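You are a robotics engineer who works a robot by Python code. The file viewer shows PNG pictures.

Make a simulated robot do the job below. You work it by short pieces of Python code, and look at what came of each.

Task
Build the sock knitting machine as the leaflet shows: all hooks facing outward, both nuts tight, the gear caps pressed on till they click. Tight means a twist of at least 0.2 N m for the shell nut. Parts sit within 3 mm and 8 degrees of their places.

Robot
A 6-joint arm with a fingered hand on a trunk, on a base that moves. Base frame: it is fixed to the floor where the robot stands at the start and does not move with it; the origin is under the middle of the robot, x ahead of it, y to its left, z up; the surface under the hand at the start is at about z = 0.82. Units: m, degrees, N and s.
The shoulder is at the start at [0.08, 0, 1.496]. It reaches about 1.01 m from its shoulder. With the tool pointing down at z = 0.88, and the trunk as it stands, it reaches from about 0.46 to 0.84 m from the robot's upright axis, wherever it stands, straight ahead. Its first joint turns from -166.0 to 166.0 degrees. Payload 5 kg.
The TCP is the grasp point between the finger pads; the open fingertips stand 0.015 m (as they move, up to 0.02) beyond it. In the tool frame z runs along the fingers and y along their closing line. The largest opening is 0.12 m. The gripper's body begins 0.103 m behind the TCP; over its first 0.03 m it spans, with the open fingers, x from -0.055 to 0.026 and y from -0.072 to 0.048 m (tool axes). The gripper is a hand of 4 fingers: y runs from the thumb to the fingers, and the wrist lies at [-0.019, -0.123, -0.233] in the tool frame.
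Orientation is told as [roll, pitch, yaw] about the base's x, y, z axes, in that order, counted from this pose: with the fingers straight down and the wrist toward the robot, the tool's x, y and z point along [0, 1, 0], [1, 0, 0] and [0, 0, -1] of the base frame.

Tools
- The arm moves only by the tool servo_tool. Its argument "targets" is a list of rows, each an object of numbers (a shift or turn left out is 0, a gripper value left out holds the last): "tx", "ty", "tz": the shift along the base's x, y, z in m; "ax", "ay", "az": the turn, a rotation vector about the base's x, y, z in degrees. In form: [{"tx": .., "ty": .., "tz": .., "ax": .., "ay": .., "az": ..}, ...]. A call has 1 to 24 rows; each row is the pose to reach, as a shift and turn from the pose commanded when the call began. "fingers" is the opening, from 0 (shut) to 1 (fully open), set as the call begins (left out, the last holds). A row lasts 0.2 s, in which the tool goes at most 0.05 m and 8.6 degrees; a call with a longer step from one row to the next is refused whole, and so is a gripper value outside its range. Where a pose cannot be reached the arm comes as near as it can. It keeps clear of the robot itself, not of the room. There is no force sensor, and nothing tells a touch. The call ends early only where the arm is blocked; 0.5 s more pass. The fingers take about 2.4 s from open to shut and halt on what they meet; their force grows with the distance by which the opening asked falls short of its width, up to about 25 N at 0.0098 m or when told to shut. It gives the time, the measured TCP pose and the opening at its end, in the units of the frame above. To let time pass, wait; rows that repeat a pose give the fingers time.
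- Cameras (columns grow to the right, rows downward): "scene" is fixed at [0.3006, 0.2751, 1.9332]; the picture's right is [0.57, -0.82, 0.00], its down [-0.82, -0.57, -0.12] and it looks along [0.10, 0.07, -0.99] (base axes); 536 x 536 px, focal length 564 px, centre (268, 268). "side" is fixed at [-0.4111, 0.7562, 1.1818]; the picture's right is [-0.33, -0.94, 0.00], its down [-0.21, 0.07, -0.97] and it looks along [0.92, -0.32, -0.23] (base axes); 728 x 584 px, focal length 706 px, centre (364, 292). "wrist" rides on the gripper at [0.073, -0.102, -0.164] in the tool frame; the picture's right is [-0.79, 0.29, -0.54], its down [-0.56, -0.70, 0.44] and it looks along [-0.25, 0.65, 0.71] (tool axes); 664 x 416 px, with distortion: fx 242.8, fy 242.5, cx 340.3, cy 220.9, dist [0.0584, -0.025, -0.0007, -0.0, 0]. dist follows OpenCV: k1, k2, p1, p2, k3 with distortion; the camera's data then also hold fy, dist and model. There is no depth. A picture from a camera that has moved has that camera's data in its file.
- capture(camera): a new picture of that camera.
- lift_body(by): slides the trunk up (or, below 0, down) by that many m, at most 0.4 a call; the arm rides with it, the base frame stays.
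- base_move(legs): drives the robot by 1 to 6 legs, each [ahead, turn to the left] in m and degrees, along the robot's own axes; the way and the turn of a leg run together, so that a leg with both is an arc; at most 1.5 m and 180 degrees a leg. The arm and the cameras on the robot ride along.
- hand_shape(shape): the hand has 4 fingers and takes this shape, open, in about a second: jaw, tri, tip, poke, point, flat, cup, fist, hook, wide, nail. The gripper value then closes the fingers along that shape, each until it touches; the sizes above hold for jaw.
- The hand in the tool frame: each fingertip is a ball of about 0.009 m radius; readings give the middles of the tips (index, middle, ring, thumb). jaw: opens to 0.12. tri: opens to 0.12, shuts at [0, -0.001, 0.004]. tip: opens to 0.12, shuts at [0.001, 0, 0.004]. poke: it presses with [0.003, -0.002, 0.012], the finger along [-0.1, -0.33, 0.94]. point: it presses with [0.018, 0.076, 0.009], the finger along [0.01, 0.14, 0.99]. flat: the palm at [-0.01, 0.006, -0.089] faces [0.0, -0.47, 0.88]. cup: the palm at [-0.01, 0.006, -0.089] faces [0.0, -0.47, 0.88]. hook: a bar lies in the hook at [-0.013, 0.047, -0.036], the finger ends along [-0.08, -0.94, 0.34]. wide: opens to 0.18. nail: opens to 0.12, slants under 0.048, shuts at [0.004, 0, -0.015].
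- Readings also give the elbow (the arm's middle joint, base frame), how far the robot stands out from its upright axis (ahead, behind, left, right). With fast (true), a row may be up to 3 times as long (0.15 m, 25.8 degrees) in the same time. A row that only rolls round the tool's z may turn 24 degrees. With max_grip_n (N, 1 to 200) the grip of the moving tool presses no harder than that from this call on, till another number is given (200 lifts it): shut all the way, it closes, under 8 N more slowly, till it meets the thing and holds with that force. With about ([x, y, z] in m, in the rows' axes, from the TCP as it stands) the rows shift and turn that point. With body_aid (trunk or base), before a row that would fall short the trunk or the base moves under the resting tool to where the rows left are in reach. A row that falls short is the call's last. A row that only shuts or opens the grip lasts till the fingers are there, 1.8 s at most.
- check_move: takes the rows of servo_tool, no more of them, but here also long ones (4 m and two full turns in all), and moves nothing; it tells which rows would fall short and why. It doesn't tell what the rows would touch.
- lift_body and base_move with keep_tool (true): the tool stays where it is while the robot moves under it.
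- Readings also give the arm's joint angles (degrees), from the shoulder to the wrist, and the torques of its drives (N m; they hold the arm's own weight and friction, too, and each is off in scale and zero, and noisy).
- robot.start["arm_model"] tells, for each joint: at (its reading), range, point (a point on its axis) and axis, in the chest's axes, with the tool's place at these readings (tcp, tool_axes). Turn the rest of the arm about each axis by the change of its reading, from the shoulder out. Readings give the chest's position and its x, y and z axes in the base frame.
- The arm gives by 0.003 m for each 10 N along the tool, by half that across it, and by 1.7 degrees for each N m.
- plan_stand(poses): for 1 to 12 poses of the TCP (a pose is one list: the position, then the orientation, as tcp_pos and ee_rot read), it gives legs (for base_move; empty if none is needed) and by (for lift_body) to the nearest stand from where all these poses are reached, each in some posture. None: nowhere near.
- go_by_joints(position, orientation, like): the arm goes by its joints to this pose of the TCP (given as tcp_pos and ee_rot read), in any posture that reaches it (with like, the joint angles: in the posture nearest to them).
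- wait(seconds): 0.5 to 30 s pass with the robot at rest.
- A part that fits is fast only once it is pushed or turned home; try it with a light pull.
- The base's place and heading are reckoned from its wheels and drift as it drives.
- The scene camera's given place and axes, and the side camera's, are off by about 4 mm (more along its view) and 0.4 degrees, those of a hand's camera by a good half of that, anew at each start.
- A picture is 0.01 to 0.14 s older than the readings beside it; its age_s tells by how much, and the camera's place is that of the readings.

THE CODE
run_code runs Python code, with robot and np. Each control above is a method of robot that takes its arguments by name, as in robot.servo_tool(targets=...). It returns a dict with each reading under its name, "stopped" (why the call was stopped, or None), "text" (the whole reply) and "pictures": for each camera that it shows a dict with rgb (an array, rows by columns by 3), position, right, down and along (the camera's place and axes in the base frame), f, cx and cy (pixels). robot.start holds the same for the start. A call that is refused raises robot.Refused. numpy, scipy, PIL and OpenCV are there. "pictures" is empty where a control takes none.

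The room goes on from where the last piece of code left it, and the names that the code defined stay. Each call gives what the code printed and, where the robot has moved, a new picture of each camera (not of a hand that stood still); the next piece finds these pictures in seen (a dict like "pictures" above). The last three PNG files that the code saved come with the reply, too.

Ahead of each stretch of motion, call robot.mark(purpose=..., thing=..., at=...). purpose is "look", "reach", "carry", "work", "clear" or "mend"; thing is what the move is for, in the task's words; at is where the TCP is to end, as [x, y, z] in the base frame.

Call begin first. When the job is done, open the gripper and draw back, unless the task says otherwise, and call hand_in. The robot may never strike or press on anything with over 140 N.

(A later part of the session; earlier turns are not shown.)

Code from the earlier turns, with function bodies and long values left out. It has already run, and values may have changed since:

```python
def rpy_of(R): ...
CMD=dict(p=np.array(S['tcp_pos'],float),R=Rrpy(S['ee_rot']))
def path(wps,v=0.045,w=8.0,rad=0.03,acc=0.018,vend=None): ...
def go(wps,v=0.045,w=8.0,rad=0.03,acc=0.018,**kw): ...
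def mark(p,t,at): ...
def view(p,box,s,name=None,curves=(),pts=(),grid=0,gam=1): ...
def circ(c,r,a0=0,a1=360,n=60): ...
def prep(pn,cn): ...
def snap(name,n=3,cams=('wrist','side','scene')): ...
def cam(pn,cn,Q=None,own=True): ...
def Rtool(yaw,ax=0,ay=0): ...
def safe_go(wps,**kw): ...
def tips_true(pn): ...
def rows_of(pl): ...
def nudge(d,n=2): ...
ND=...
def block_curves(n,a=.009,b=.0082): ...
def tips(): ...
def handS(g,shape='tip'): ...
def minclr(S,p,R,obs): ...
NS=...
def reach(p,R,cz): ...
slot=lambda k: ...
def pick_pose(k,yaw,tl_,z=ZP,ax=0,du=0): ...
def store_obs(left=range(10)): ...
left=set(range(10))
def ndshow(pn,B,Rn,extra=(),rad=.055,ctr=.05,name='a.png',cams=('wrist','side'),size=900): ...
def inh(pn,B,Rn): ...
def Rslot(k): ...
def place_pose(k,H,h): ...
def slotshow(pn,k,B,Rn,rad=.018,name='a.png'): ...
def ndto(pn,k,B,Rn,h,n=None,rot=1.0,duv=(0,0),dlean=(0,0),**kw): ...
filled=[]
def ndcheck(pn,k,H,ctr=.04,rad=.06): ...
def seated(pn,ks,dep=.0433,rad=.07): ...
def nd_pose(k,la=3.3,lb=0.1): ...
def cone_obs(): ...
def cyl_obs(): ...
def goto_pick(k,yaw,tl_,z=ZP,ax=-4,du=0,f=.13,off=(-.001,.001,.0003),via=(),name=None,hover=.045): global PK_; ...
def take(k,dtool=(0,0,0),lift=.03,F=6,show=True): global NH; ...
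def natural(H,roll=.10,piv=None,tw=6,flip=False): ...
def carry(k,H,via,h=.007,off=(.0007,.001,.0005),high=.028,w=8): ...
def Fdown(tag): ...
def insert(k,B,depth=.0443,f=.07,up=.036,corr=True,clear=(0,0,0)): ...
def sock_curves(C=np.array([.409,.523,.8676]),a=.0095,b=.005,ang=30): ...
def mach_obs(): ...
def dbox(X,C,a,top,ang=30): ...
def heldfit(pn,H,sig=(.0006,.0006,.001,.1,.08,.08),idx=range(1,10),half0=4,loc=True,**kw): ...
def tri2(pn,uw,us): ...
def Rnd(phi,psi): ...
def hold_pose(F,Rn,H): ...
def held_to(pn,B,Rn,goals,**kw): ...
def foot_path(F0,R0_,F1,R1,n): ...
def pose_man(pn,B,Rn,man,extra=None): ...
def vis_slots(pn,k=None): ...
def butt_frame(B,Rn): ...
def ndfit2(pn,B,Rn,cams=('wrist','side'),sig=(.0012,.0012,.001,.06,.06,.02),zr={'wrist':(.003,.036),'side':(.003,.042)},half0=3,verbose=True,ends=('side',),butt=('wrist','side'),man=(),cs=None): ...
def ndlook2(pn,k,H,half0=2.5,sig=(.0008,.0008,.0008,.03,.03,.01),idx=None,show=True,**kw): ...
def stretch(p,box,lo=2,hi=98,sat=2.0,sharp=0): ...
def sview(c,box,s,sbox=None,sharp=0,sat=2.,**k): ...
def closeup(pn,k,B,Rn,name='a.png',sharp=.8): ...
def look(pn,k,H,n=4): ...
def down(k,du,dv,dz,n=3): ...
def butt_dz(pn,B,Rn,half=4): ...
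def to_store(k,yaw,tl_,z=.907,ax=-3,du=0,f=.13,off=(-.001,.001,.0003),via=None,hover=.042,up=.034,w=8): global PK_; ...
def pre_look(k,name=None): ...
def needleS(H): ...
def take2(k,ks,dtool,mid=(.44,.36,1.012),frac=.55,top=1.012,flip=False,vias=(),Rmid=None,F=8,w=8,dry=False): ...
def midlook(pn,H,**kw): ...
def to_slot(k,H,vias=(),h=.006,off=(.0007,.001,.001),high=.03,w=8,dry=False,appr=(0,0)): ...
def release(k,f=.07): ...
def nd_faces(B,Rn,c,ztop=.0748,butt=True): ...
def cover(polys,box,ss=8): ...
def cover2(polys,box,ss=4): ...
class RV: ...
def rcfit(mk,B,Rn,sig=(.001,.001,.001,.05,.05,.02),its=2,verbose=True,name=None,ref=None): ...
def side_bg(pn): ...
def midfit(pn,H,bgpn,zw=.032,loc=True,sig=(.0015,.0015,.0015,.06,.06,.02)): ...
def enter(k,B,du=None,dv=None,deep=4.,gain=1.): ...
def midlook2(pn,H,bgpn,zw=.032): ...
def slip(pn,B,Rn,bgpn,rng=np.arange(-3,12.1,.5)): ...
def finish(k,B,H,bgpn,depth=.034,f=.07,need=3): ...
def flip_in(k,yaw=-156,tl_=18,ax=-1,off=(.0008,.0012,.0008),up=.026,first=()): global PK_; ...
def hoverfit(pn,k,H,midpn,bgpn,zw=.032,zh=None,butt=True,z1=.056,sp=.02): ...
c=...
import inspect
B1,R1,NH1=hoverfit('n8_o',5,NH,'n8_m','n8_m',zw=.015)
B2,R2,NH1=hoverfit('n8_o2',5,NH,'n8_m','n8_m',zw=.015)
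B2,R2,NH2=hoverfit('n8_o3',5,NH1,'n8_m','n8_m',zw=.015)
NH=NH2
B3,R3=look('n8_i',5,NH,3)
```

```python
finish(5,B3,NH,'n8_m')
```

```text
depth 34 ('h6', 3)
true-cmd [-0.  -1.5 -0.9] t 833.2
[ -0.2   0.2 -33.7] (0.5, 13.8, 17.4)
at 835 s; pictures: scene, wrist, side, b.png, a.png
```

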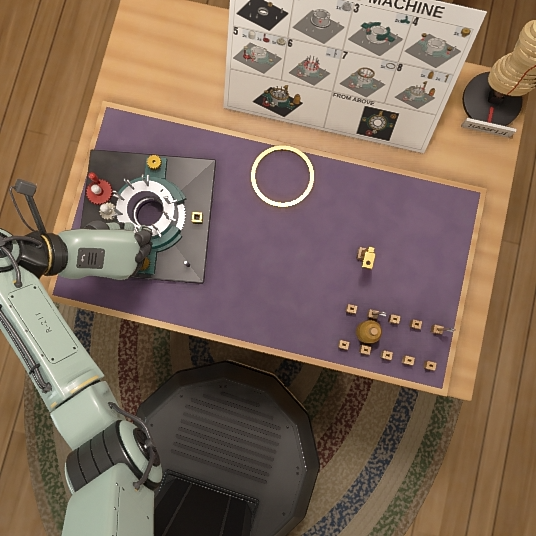

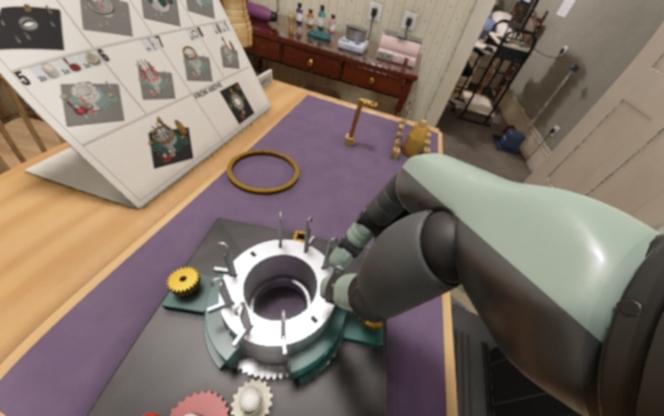

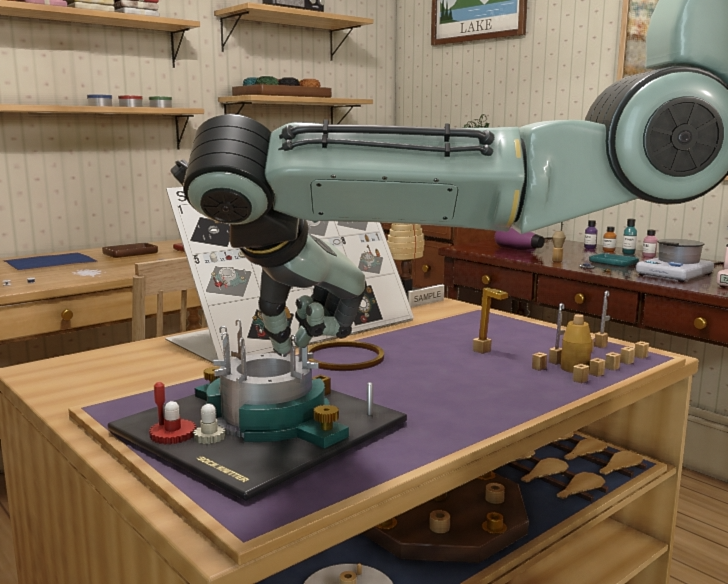

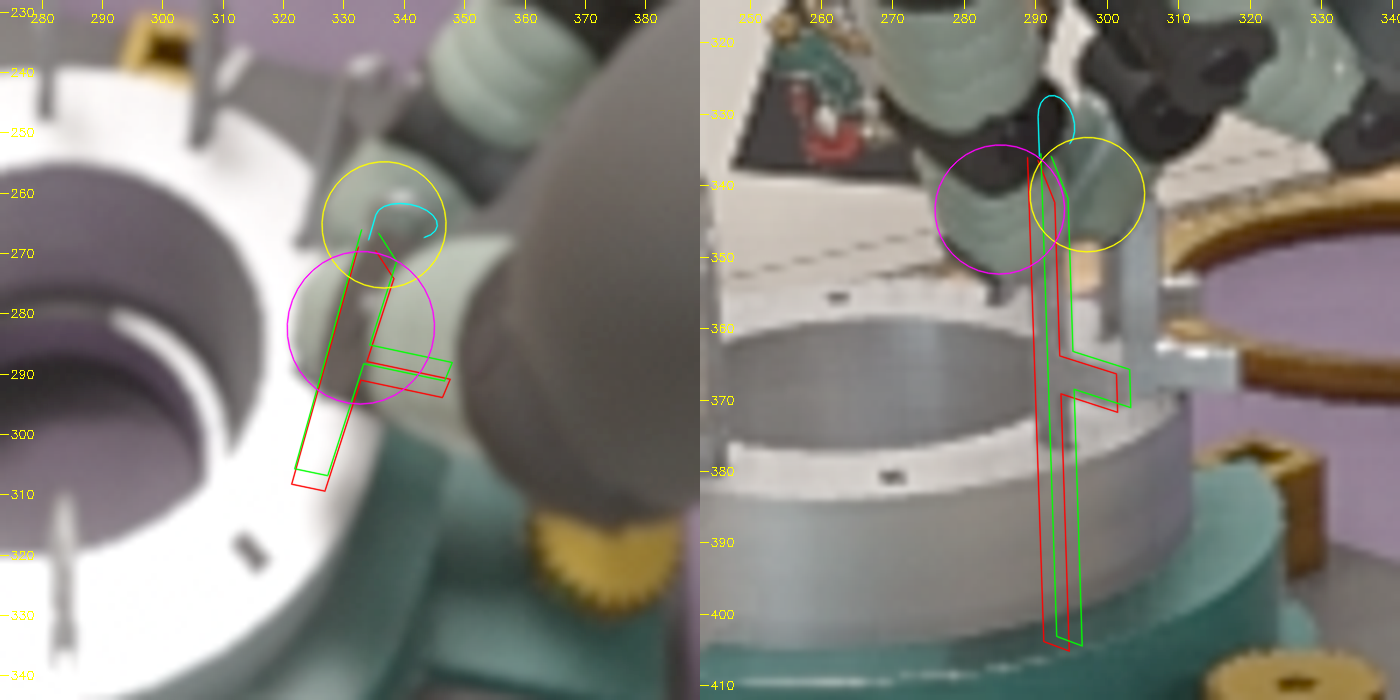

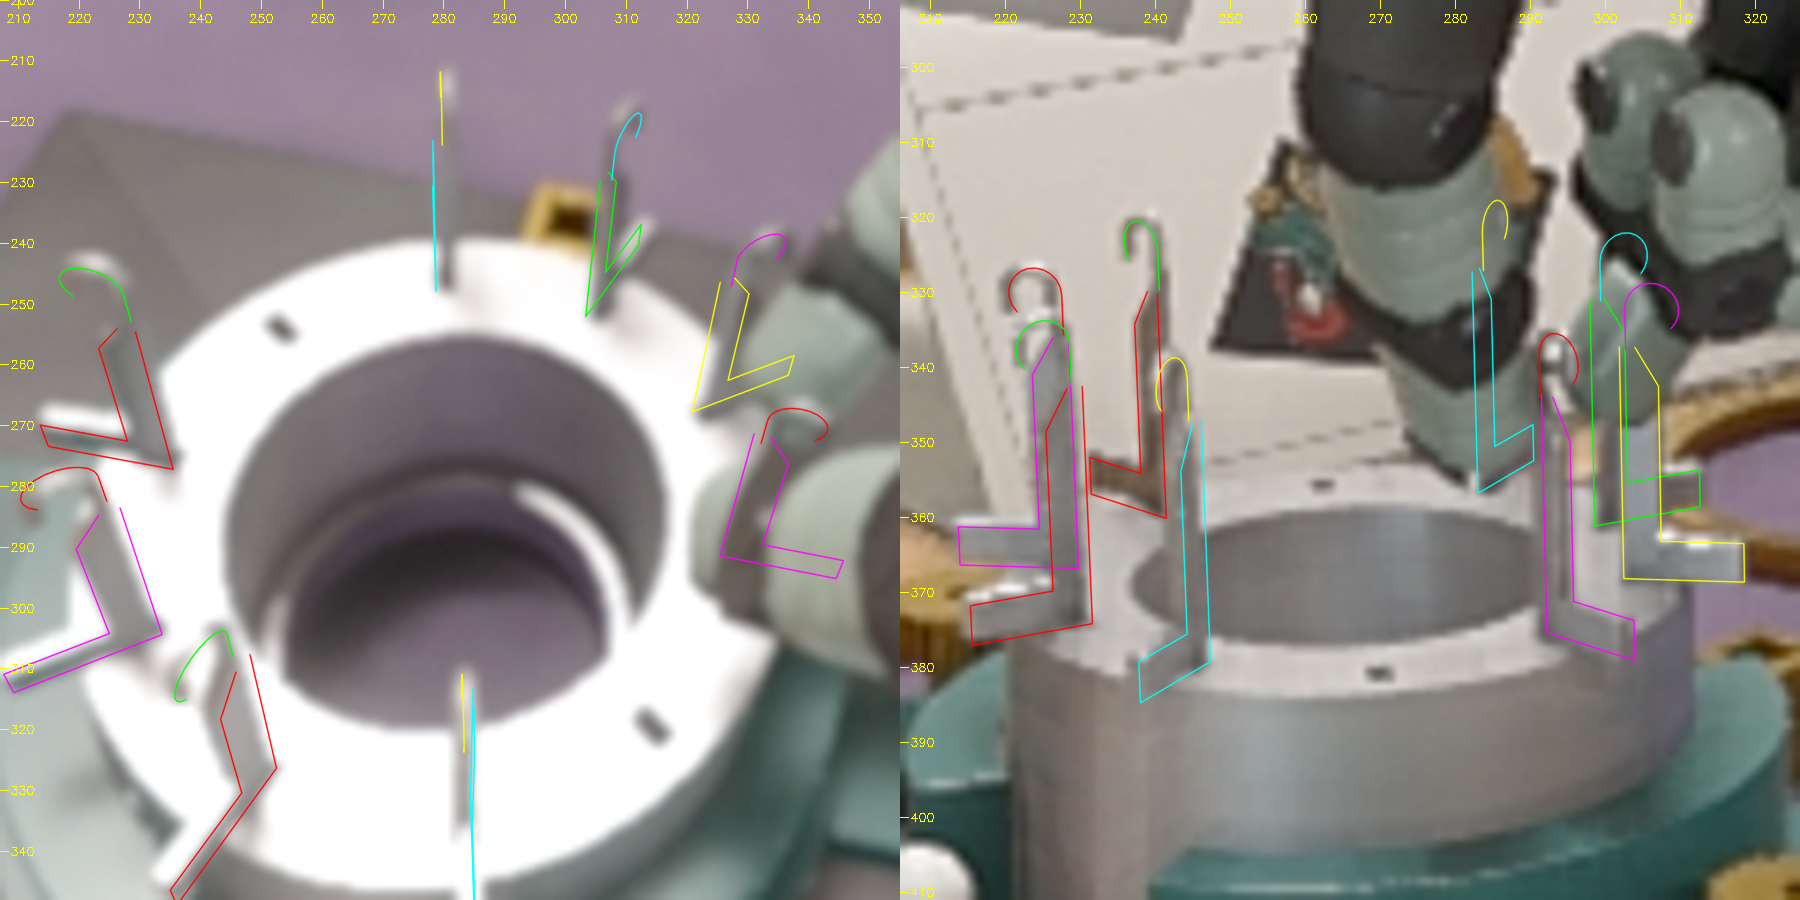

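```python
print(filled,left);B,Rn=nd_pose(1);print(B,np.round(Rn,3))
ob={**store_obs(left-{1})};obc=cyl_obs();obc.pop('cyl')
for tl_ in(0,8,14,20):
  for z in(.907,.909,.9112):
    p,R=pick_pose(1,17,tl_,z,-3,-.0005);H=natural(((B-p)@R,R.T@Rn),roll=.05,tw=8);pp,Rp=place_pose(9,H,.007)
    print(tl_,z,[minclr(handS(g),p,R,ob) for g in(19,29,35)],np.round(rpy_of(Rp)),np.round(reach(pp,Rp,1.558)[::2],2),[minclr(handS(19+.07*120+2),pp+[0,0,-d],Rp,obc) for d in(.022,.03,.04)])
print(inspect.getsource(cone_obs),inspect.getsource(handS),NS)
```

```text
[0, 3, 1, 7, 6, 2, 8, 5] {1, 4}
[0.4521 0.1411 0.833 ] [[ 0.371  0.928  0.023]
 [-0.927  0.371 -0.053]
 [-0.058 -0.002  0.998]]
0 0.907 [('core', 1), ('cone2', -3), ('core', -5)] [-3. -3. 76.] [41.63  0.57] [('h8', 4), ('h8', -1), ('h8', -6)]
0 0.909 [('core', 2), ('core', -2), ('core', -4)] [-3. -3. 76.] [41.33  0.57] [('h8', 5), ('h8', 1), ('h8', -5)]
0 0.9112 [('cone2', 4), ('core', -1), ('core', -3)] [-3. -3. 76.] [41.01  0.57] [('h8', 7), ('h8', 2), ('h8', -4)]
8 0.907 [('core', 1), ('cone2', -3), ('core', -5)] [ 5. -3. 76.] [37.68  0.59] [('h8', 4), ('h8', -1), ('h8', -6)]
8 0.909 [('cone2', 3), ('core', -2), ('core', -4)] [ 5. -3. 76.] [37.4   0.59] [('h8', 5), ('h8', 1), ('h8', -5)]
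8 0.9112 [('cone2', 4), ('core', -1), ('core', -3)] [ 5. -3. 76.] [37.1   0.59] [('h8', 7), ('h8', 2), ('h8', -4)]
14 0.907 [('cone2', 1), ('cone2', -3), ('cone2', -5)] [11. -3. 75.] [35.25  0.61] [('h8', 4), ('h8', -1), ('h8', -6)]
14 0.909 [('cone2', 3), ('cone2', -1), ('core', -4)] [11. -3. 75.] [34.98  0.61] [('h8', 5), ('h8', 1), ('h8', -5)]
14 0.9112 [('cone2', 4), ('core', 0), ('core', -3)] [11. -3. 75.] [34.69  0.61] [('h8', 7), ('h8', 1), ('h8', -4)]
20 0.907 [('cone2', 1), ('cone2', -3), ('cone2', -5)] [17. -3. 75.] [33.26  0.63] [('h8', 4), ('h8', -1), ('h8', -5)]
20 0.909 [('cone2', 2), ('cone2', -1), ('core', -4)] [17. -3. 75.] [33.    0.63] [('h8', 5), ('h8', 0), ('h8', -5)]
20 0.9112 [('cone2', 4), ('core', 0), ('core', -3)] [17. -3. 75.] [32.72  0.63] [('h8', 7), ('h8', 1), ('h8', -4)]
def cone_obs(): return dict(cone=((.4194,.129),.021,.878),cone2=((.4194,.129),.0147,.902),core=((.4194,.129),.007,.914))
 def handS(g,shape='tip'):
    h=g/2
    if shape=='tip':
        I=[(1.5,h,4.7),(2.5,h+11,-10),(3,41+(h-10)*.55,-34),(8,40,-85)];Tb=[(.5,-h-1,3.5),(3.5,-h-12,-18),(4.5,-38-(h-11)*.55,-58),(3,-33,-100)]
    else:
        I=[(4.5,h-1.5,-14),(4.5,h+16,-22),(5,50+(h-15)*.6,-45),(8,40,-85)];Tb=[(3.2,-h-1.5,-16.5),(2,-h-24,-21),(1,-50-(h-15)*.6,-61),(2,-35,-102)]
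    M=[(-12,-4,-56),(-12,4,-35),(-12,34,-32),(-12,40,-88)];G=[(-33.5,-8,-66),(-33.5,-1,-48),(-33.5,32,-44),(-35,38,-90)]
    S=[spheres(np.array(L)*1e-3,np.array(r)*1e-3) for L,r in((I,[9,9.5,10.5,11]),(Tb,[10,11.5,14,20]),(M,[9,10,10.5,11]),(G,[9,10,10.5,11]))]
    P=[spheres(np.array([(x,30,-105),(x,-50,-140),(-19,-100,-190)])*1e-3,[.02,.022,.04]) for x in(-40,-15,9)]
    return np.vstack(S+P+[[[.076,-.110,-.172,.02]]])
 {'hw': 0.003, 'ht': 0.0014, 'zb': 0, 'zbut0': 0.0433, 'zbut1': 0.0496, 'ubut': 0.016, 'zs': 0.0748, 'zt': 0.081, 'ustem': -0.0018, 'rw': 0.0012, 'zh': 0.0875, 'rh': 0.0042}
at 835 s; pictures: none, as the robot has not moved
```

```python
p,R=pick_pose(1,17,14,.910,-2,-.0006);PK_=(1,p,R);tg=p+np.array([.001,.0025,.001])+[0,0,.024]
wps=[(CMD['p']+[0,0,.03],CMD['R'],.02),(np.array([.37,.50,.99]),Rtool(-50,-3,23)),(np.array([.44,.30,.975]),Rtool(-5,-2,16)),(tg+[0,0,.018],R),(tg,R,.012)]
pl=path(wps,rad=.025);ob={**store_obs(left),**cyl_obs()}
for p_,R_ in pl: print(np.round(p_,3),np.round(rpy_of(R_)),round(reach(p_,R_,1.558)[0],1),minclr(handS(28),p_,R_,ob))
print(robot.check_move(targets=rows_of(pl[-24:]))['text'][:300],tips())
```

```text
[0.319 0.58  0.964] [ 25.  -3. -69.] 6.8 ('h5', 1)
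[0.324 0.574 0.98 ] [ 25.  -3. -68.] 6.0 ('h5', 12)
[0.34  0.548 0.984] [ 24.  -3. -62.] 10.5 ('h6', 16)
[0.361 0.514 0.988] [ 23.  -3. -54.] 17.8 ('h6', 30)
[0.377 0.479 0.988] [ 22.  -3. -46.] 26.1 ('h7', 56)
[0.389 0.444 0.986] [ 21.  -3. -38.] 35.0 ('h7', 89)
[0.402 0.409 0.983] [ 20.  -3. -30.] 33.2 ('h7', 125)
[0.414 0.374 0.981] [ 18.  -3. -22.] 31.6 ('arm', 141)
[0.426 0.339 0.978] [ 17.  -3. -14.] 31.7 ('arm', 109)
[0.438 0.304 0.975] [16. -2. -6.] 33.3 ('arm', 82)
[0.444 0.261 0.971] [16. -2.  0.] 35.8 ('arm', 63)
[0.448 0.216 0.966] [15. -2.  6.] 39.5 ('arm', 39)
[0.452 0.173 0.961] [14. -2. 12.] 39.9 ('n1', 40)
[0.455 0.145 0.958] [14. -2. 16.] 36.4 ('hk1', 21)
[0.455 0.137 0.949] [14. -2. 17.] 36.6 ('hk1', 12)
[0.455 0.137 0.939] [14. -2. 17.] 37.9 ('hk1', 4)
t 834.7 gap 26.3 w 0.0088 [[2.7, 12.0, 5.5], [0.0, -13.9, 1.9]]
every row is in reach
fingertips at the last pose, as now bent (base frame): [[0.467, 0.143, 0.934], [0.456, 0.11, 0.993], [0.459, 0.087, 0.995], [0.442, 0.133, 0.935]] None
at 835 s; pictures: scene, wrist, side
```

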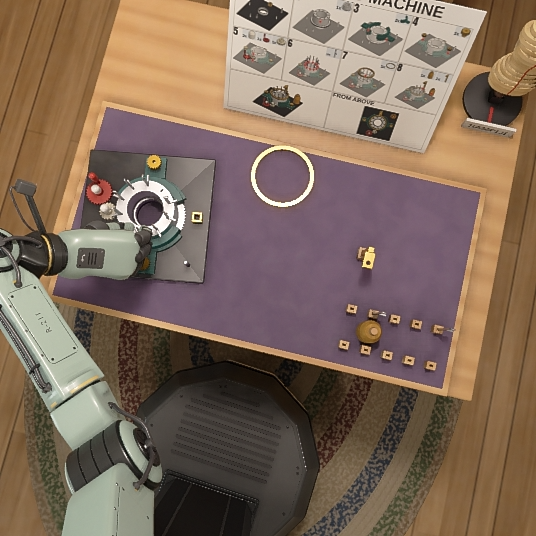

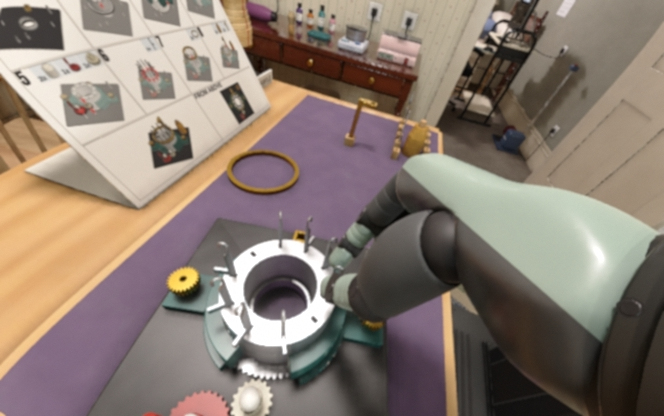

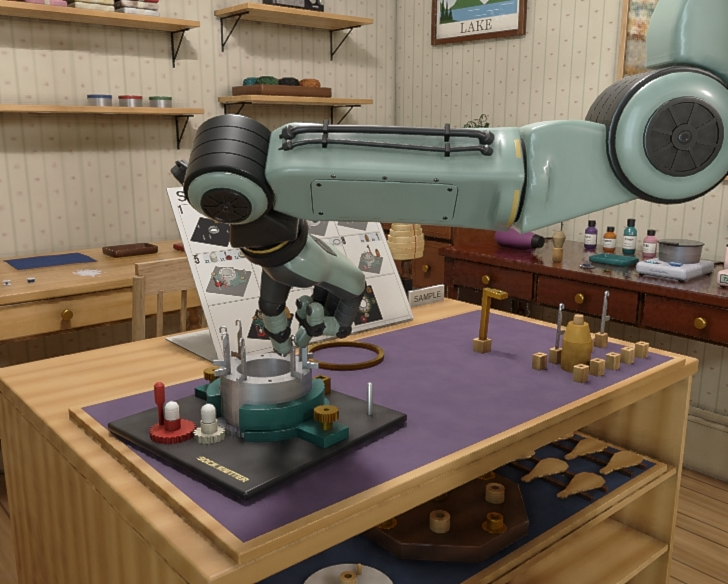

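```python
wps[0]=(CMD['p']+[0,0,.036],CMD['R'],.02);wps[1]=(np.array([.37,.50,.993]),wps[1][1])
mark('reach','needle',p);safe_go(wps,rad=.022)
snap('n1_hov',4,('wrist','side','scene'));prep('n1_hov','wrist');B,Rn=nd_pose(1);T=tips_true('n1_hov');print(np.round((T[[0,3]]-B)@Rn*1e3,1).tolist())
cone_c=[circ(np.array([.4194,.129,z]),r) for z,r in((.914,.007),(.902,.0147),(.902,.007),(.878,.021))] if 'z' not in inspect.signature(circ).parameters else None
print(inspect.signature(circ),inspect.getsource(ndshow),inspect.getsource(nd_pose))
```

```text
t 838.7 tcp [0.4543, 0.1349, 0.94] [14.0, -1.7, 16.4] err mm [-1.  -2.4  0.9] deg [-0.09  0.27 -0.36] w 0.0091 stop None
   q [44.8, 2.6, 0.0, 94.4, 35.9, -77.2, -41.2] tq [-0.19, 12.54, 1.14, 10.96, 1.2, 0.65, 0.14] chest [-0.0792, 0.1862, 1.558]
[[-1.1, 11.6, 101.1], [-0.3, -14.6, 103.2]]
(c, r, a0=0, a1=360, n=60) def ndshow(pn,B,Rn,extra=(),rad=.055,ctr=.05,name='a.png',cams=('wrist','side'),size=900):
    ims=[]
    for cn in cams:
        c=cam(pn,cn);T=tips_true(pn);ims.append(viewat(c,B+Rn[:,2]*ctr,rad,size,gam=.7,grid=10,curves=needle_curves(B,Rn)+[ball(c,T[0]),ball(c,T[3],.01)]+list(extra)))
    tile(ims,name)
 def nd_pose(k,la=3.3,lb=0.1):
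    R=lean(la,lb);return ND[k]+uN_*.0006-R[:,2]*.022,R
at 839 s; pictures: scene, wrist, side
```

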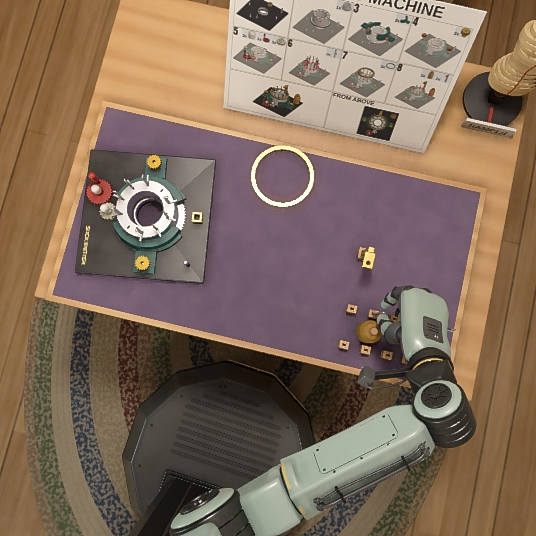

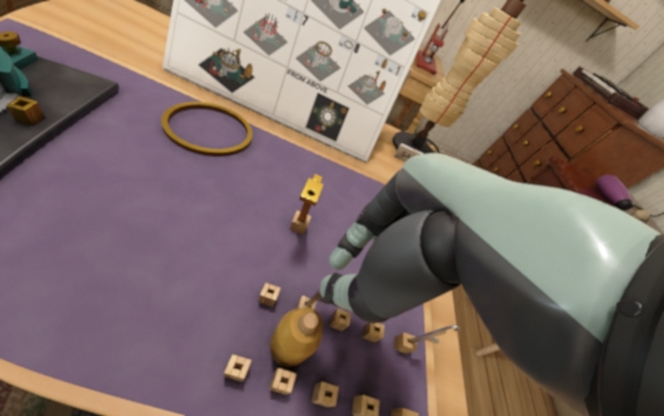

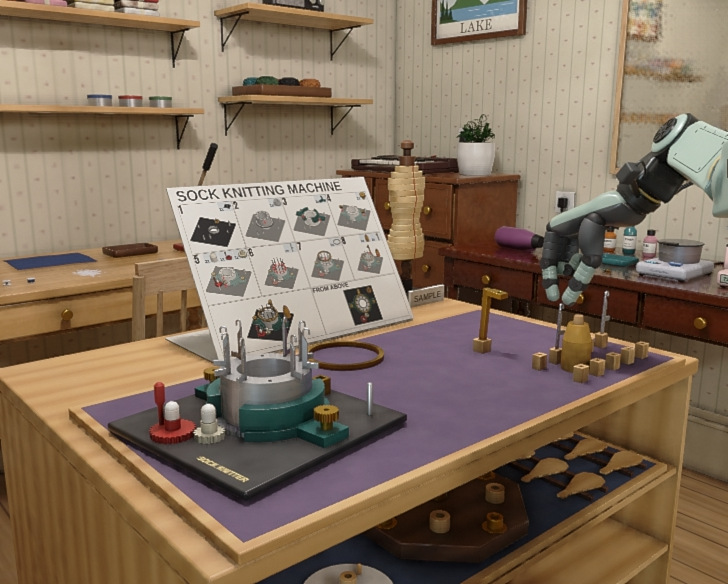

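```python
cone_c=[circ(np.array([.4194,.129,z]),r) for z,r in((.914,.007),(.902,.0147),(.878,.021))]
ndshow('n1_hov',B,Rn,extra=cone_c+block_curves(ND[1],.0085,.00715)[:1],ctr=.07,rad=.055)
c=cam('n1_hov','wrist');view(c,(260,270,350,380),9,gam=.75,grid=10,curves=cone_c+sum([block_curves(ND[j],.0085,.00715)[:1] for j in(0,1,2,6,7)],[])).save('b.png')
```

```text
Traceback (most recent call last):
  File "code366", line 3, in <module>
    c=cam('n1_hov','wrist');view(c,(260,270,350,380),9,gam=.75,grid=10,curves=cone_c+sum([block_curves(ND[j],.0085,.00715)[:1] for j in(0,1,2,6,7)],[])).save('b.png')
                            ^^^^^^^^^^^^^^^^^^^^^^^^^^^^^^^^^^^^^^^^^^^^^^^^^^^^^^^^^^^^^^^^^^^^^^^^^^^^^^^^^^^^^^^^^^^^^^^^^^^^^^^^^^^^^^^^^^^^^^^^^^^^^^^^^
AttributeError: 'numpy.ndarray' object has no attribute 'save'. Did you mean: 'ravel'?
at 839 s; pictures: a.png
```

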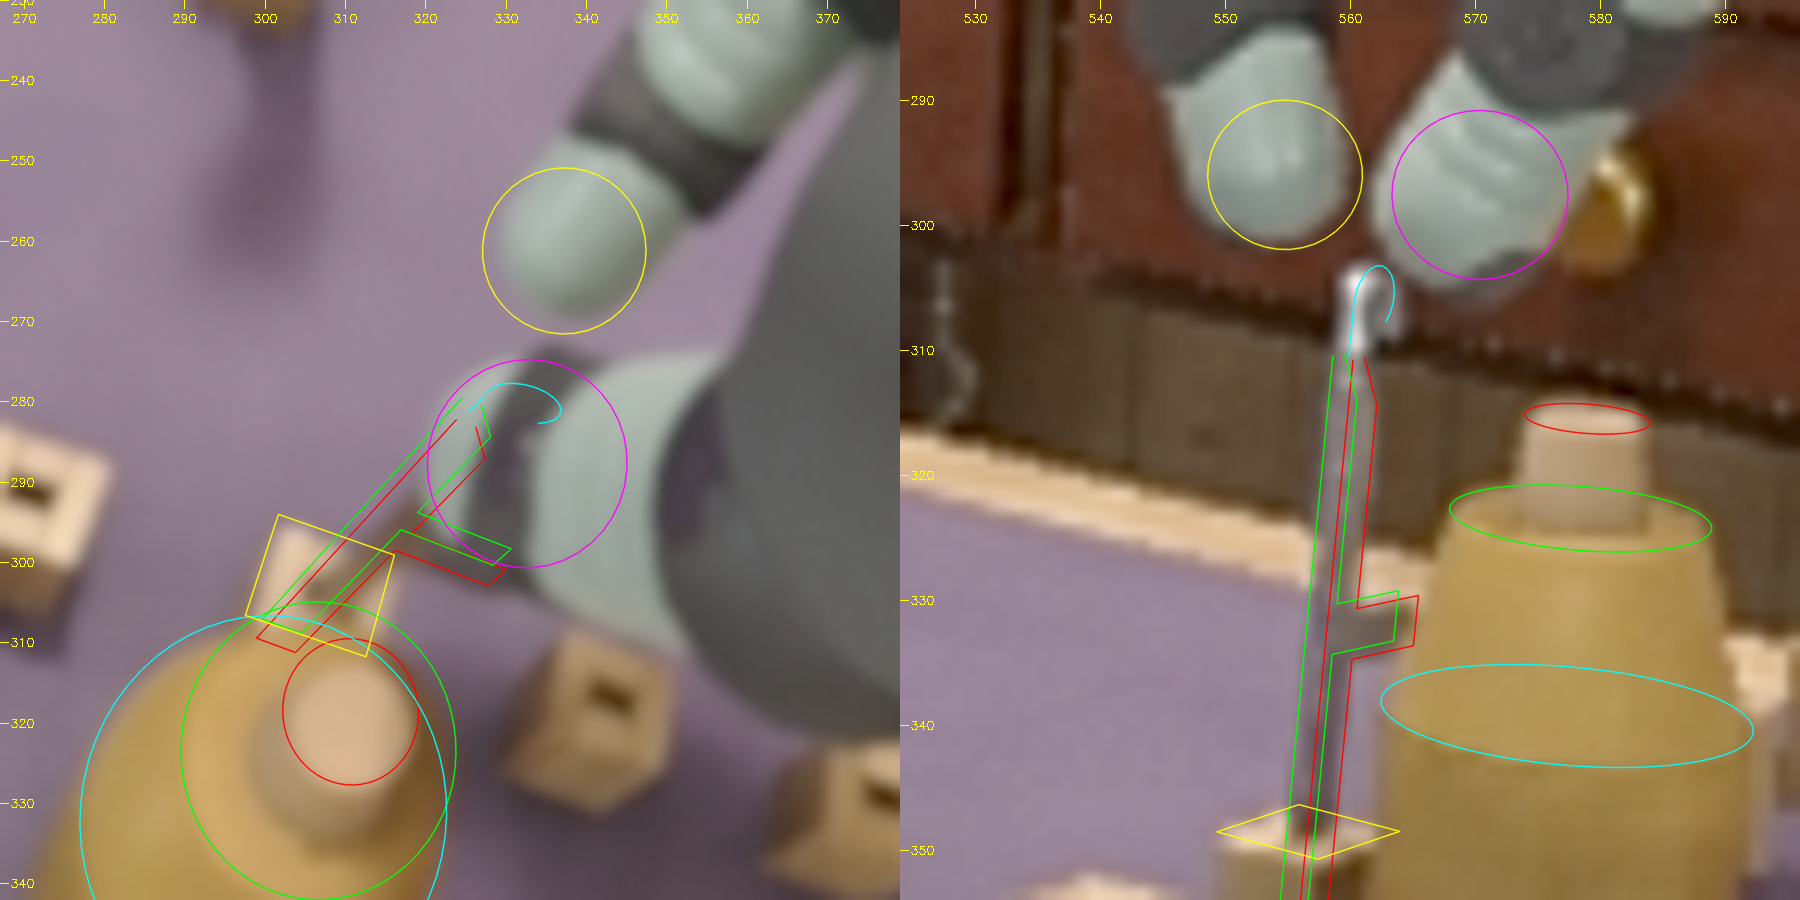

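```python
go([(CMD['p']+Rn@[0,.0006,-.0245],None,.009)]);pre_look(1)
ndshow('n1_pre',B,Rn,extra=cone_c+block_curves(ND[1],.0085,.00715)[:1],ctr=.07,rad=.055)
```

```text
t 839.7 tcp [0.4553, 0.1385, 0.9148] [13.9, -1.7, 16.4] err mm [-0.  -0.4  0.2] deg [-0.18  0.24 -0.36] w 0.0091 stop None
   q [44.3, 2.6, 0.0, 90.2, 36.3, -73.4, -43.3] tq [-0.09, 12.48, 1.37, 10.29, 1.38, 0.56, 0.15] chest [-0.0793, 0.1865, 1.558]
tips in needle frame [[-3.5, 14.4, 77.0], [-2.6, -11.8, 79.1]]
at 840 s; pictures: scene, wrist, side, a.png
```

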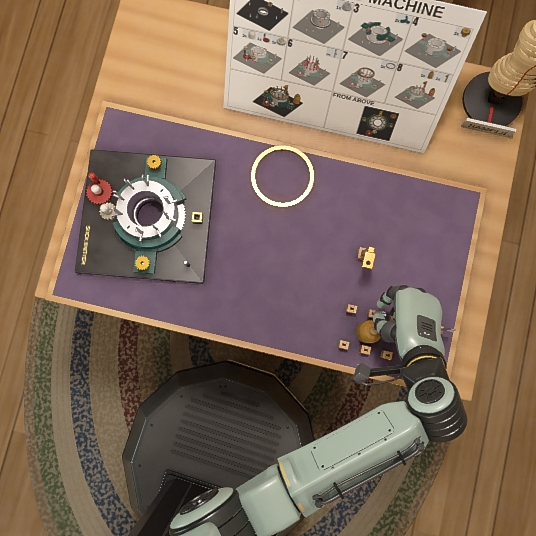

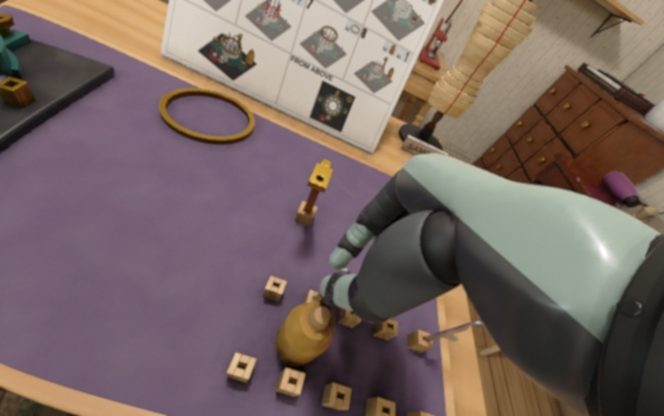

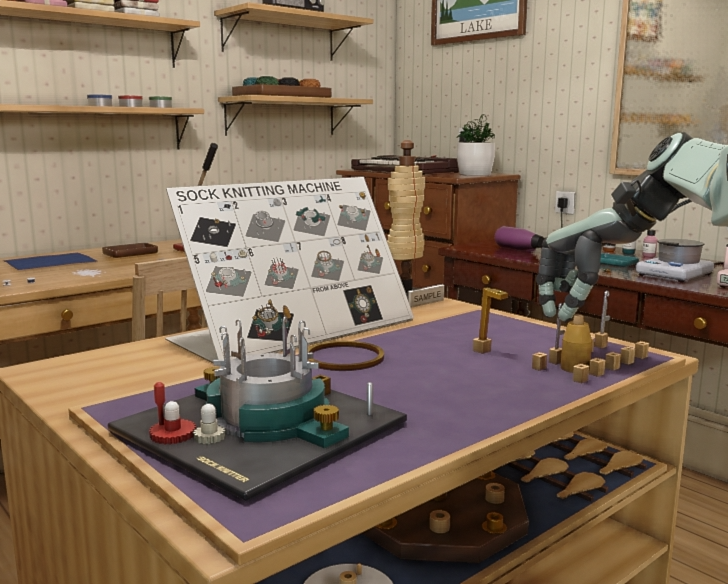

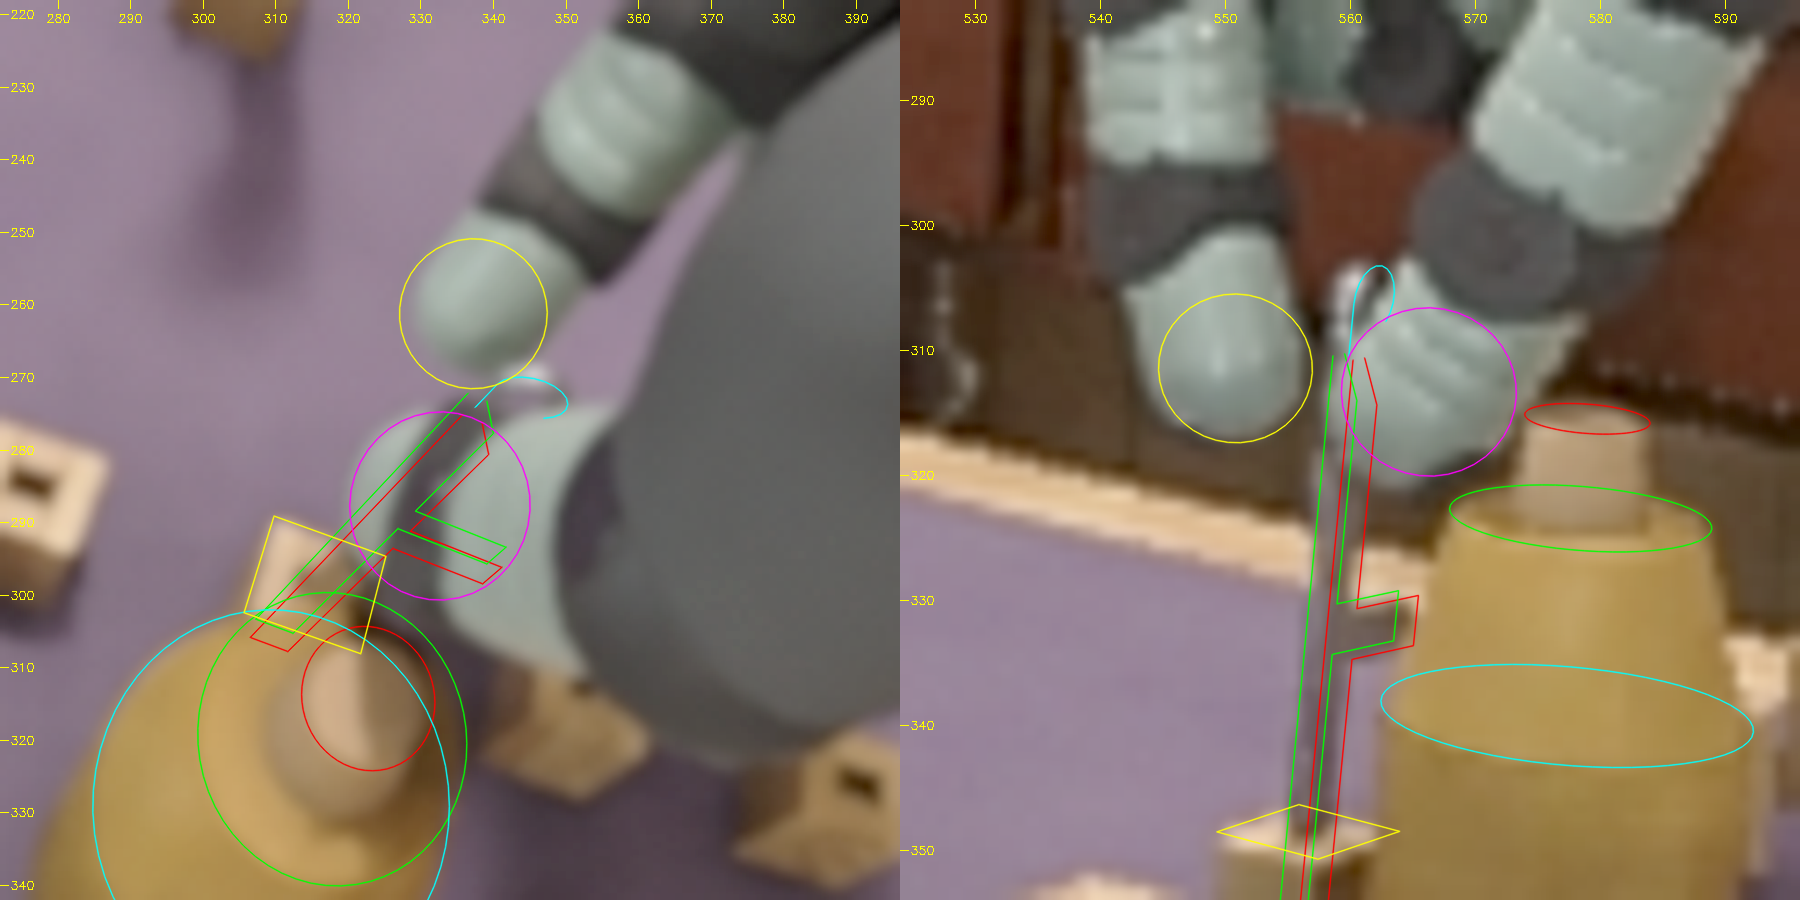

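```python
nudge(Rn@[1.0,0,-1.3],2);pre_look(1)
ndshow('n1_pre',B,Rn,extra=cone_c+block_curves(ND[1],.0085,.00715)[:1],ctr=.07,rad=.055)
```

```text
tips in needle frame [[-1.4, 14.1, 75.6], [-0.5, -12.1, 77.6]]
at 840 s; pictures: scene, wrist, side, a.png
```

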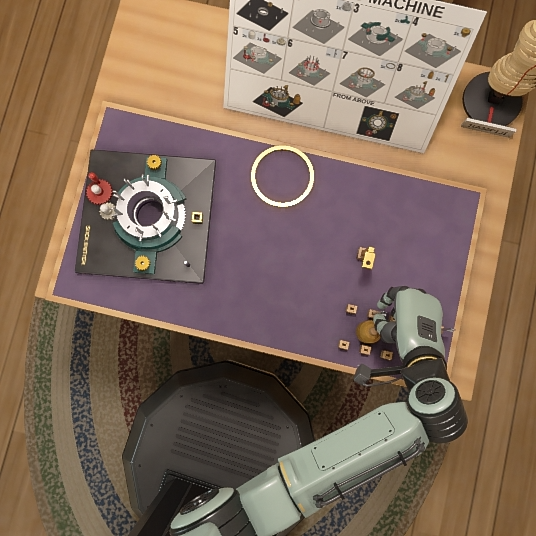

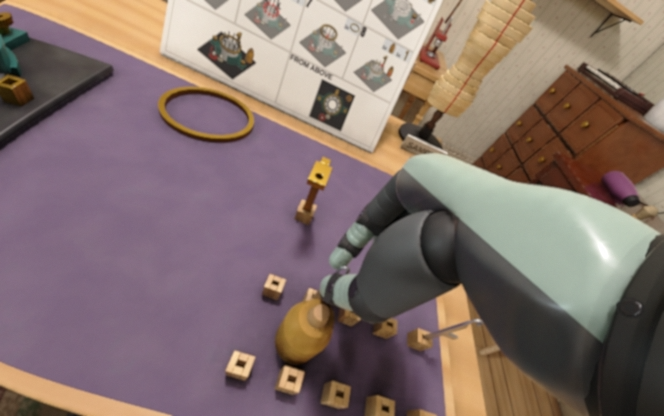

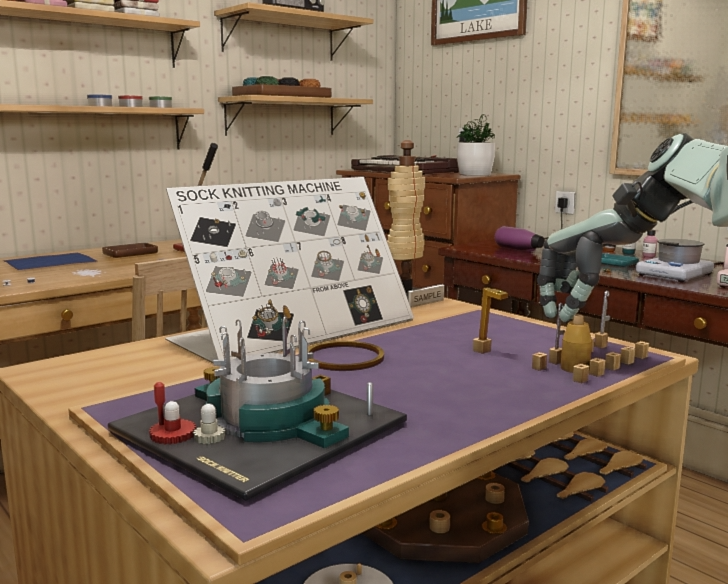

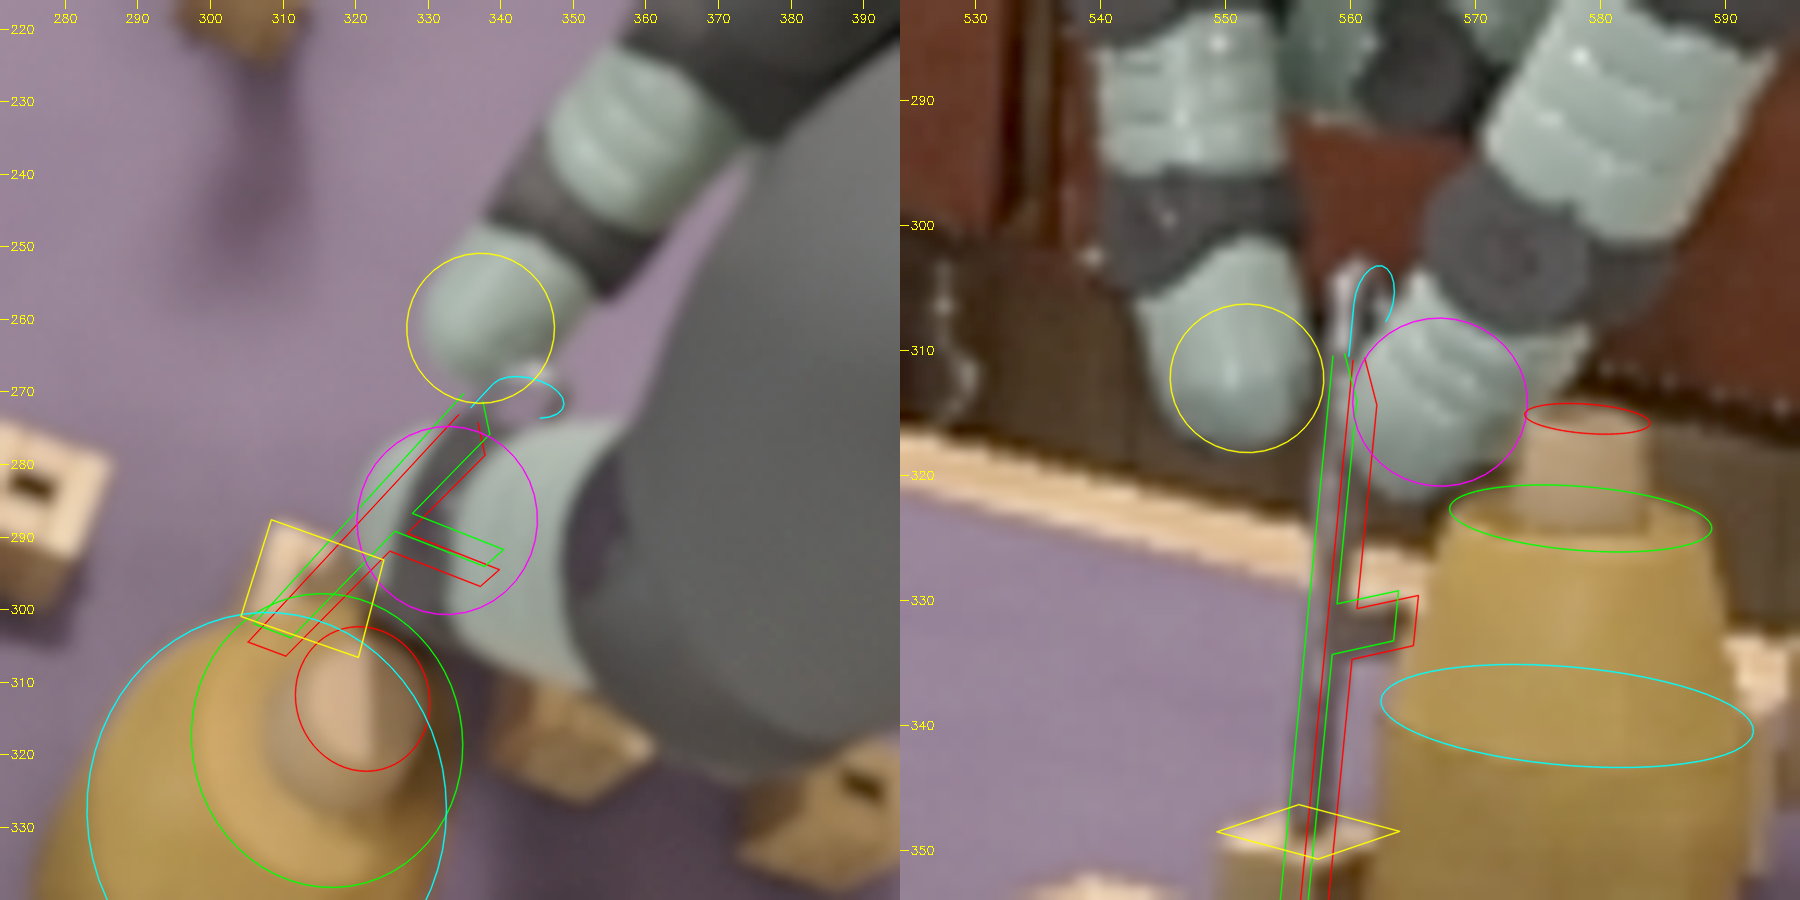

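```python
p0=CMD['p'].copy()
H0=take2(1,9,(0,0,0),mid=(.465,.41,1.0),frac=.6,vias=[(CMD['p']+[.002,.004,.075],CMD['R'],.03),(np.array([.445,.27,1.004]),Rtool(32,-2,13))],dry=True)
if H0 is not None:
    H0=take2(1,9,(0,0,0),mid=(.465,.41,1.0),frac=.6,vias=[(CMD['p']+[.002,.004,.075],CMD['R'],.03),(np.array([.445,.27,1.004]),Rtool(32,-2,13))])
    NH=midlook2('n9_m',H0,'n1_pre',zw=.024)
    print(np.round(NH[0]*1e3,1),np.round(H0[0]*1e3,1),np.round(NH[1][:,2],3),np.round(H0[1][:,2],3))
```

```text
13 rows [('core', 9), ('cone', 13), ('cone', 13)] place rpy [11. -3. 77.] [30.   0.6]
13 rows [('core', 9), ('cone', 13), ('cone', 13)] place rpy [11. -3. 77.] [30.   0.6]
t 841.8 gap 18.3 w 0.0022 [[3.6, 8.3, 5.1], [-0.4, -9.4, 3.0]]
t 844.9 tcp [0.4665, 0.4075, 0.999] [12.1, -2.4, 53.0] err mm [ 1.5 -2.5 -1. ] deg [-0.46  0.3  -0.17] w 0.0019 stop None
   q [10.9, 9.8, 0.0, 95.7, 35.3, -84.1, -39.6] tq [-0.09, 15.06, 1.09, 10.43, 1.44, 0.77, 0.11] chest [-0.0792, 0.1863, 1.558]
rc [0.3 0.6 2. ] [-1.2  0.7  1.4] foot moved [-0.49 -0.93  2.05] sd [0.17 0.15 0.28] rms [3.0, 6.8]
in hand: foot [-15.1  -4.8  78.3] axis [ 0.19   0.082 -0.978] hook [-0.972  0.157 -0.175]
[-15.1  -4.8  78.3] [-13.2  -3.8  80.2] [ 0.19   0.082 -0.978] [ 0.186  0.05  -0.981]
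at 845 s; pictures: scene, wrist, side, b.png, a.png
```

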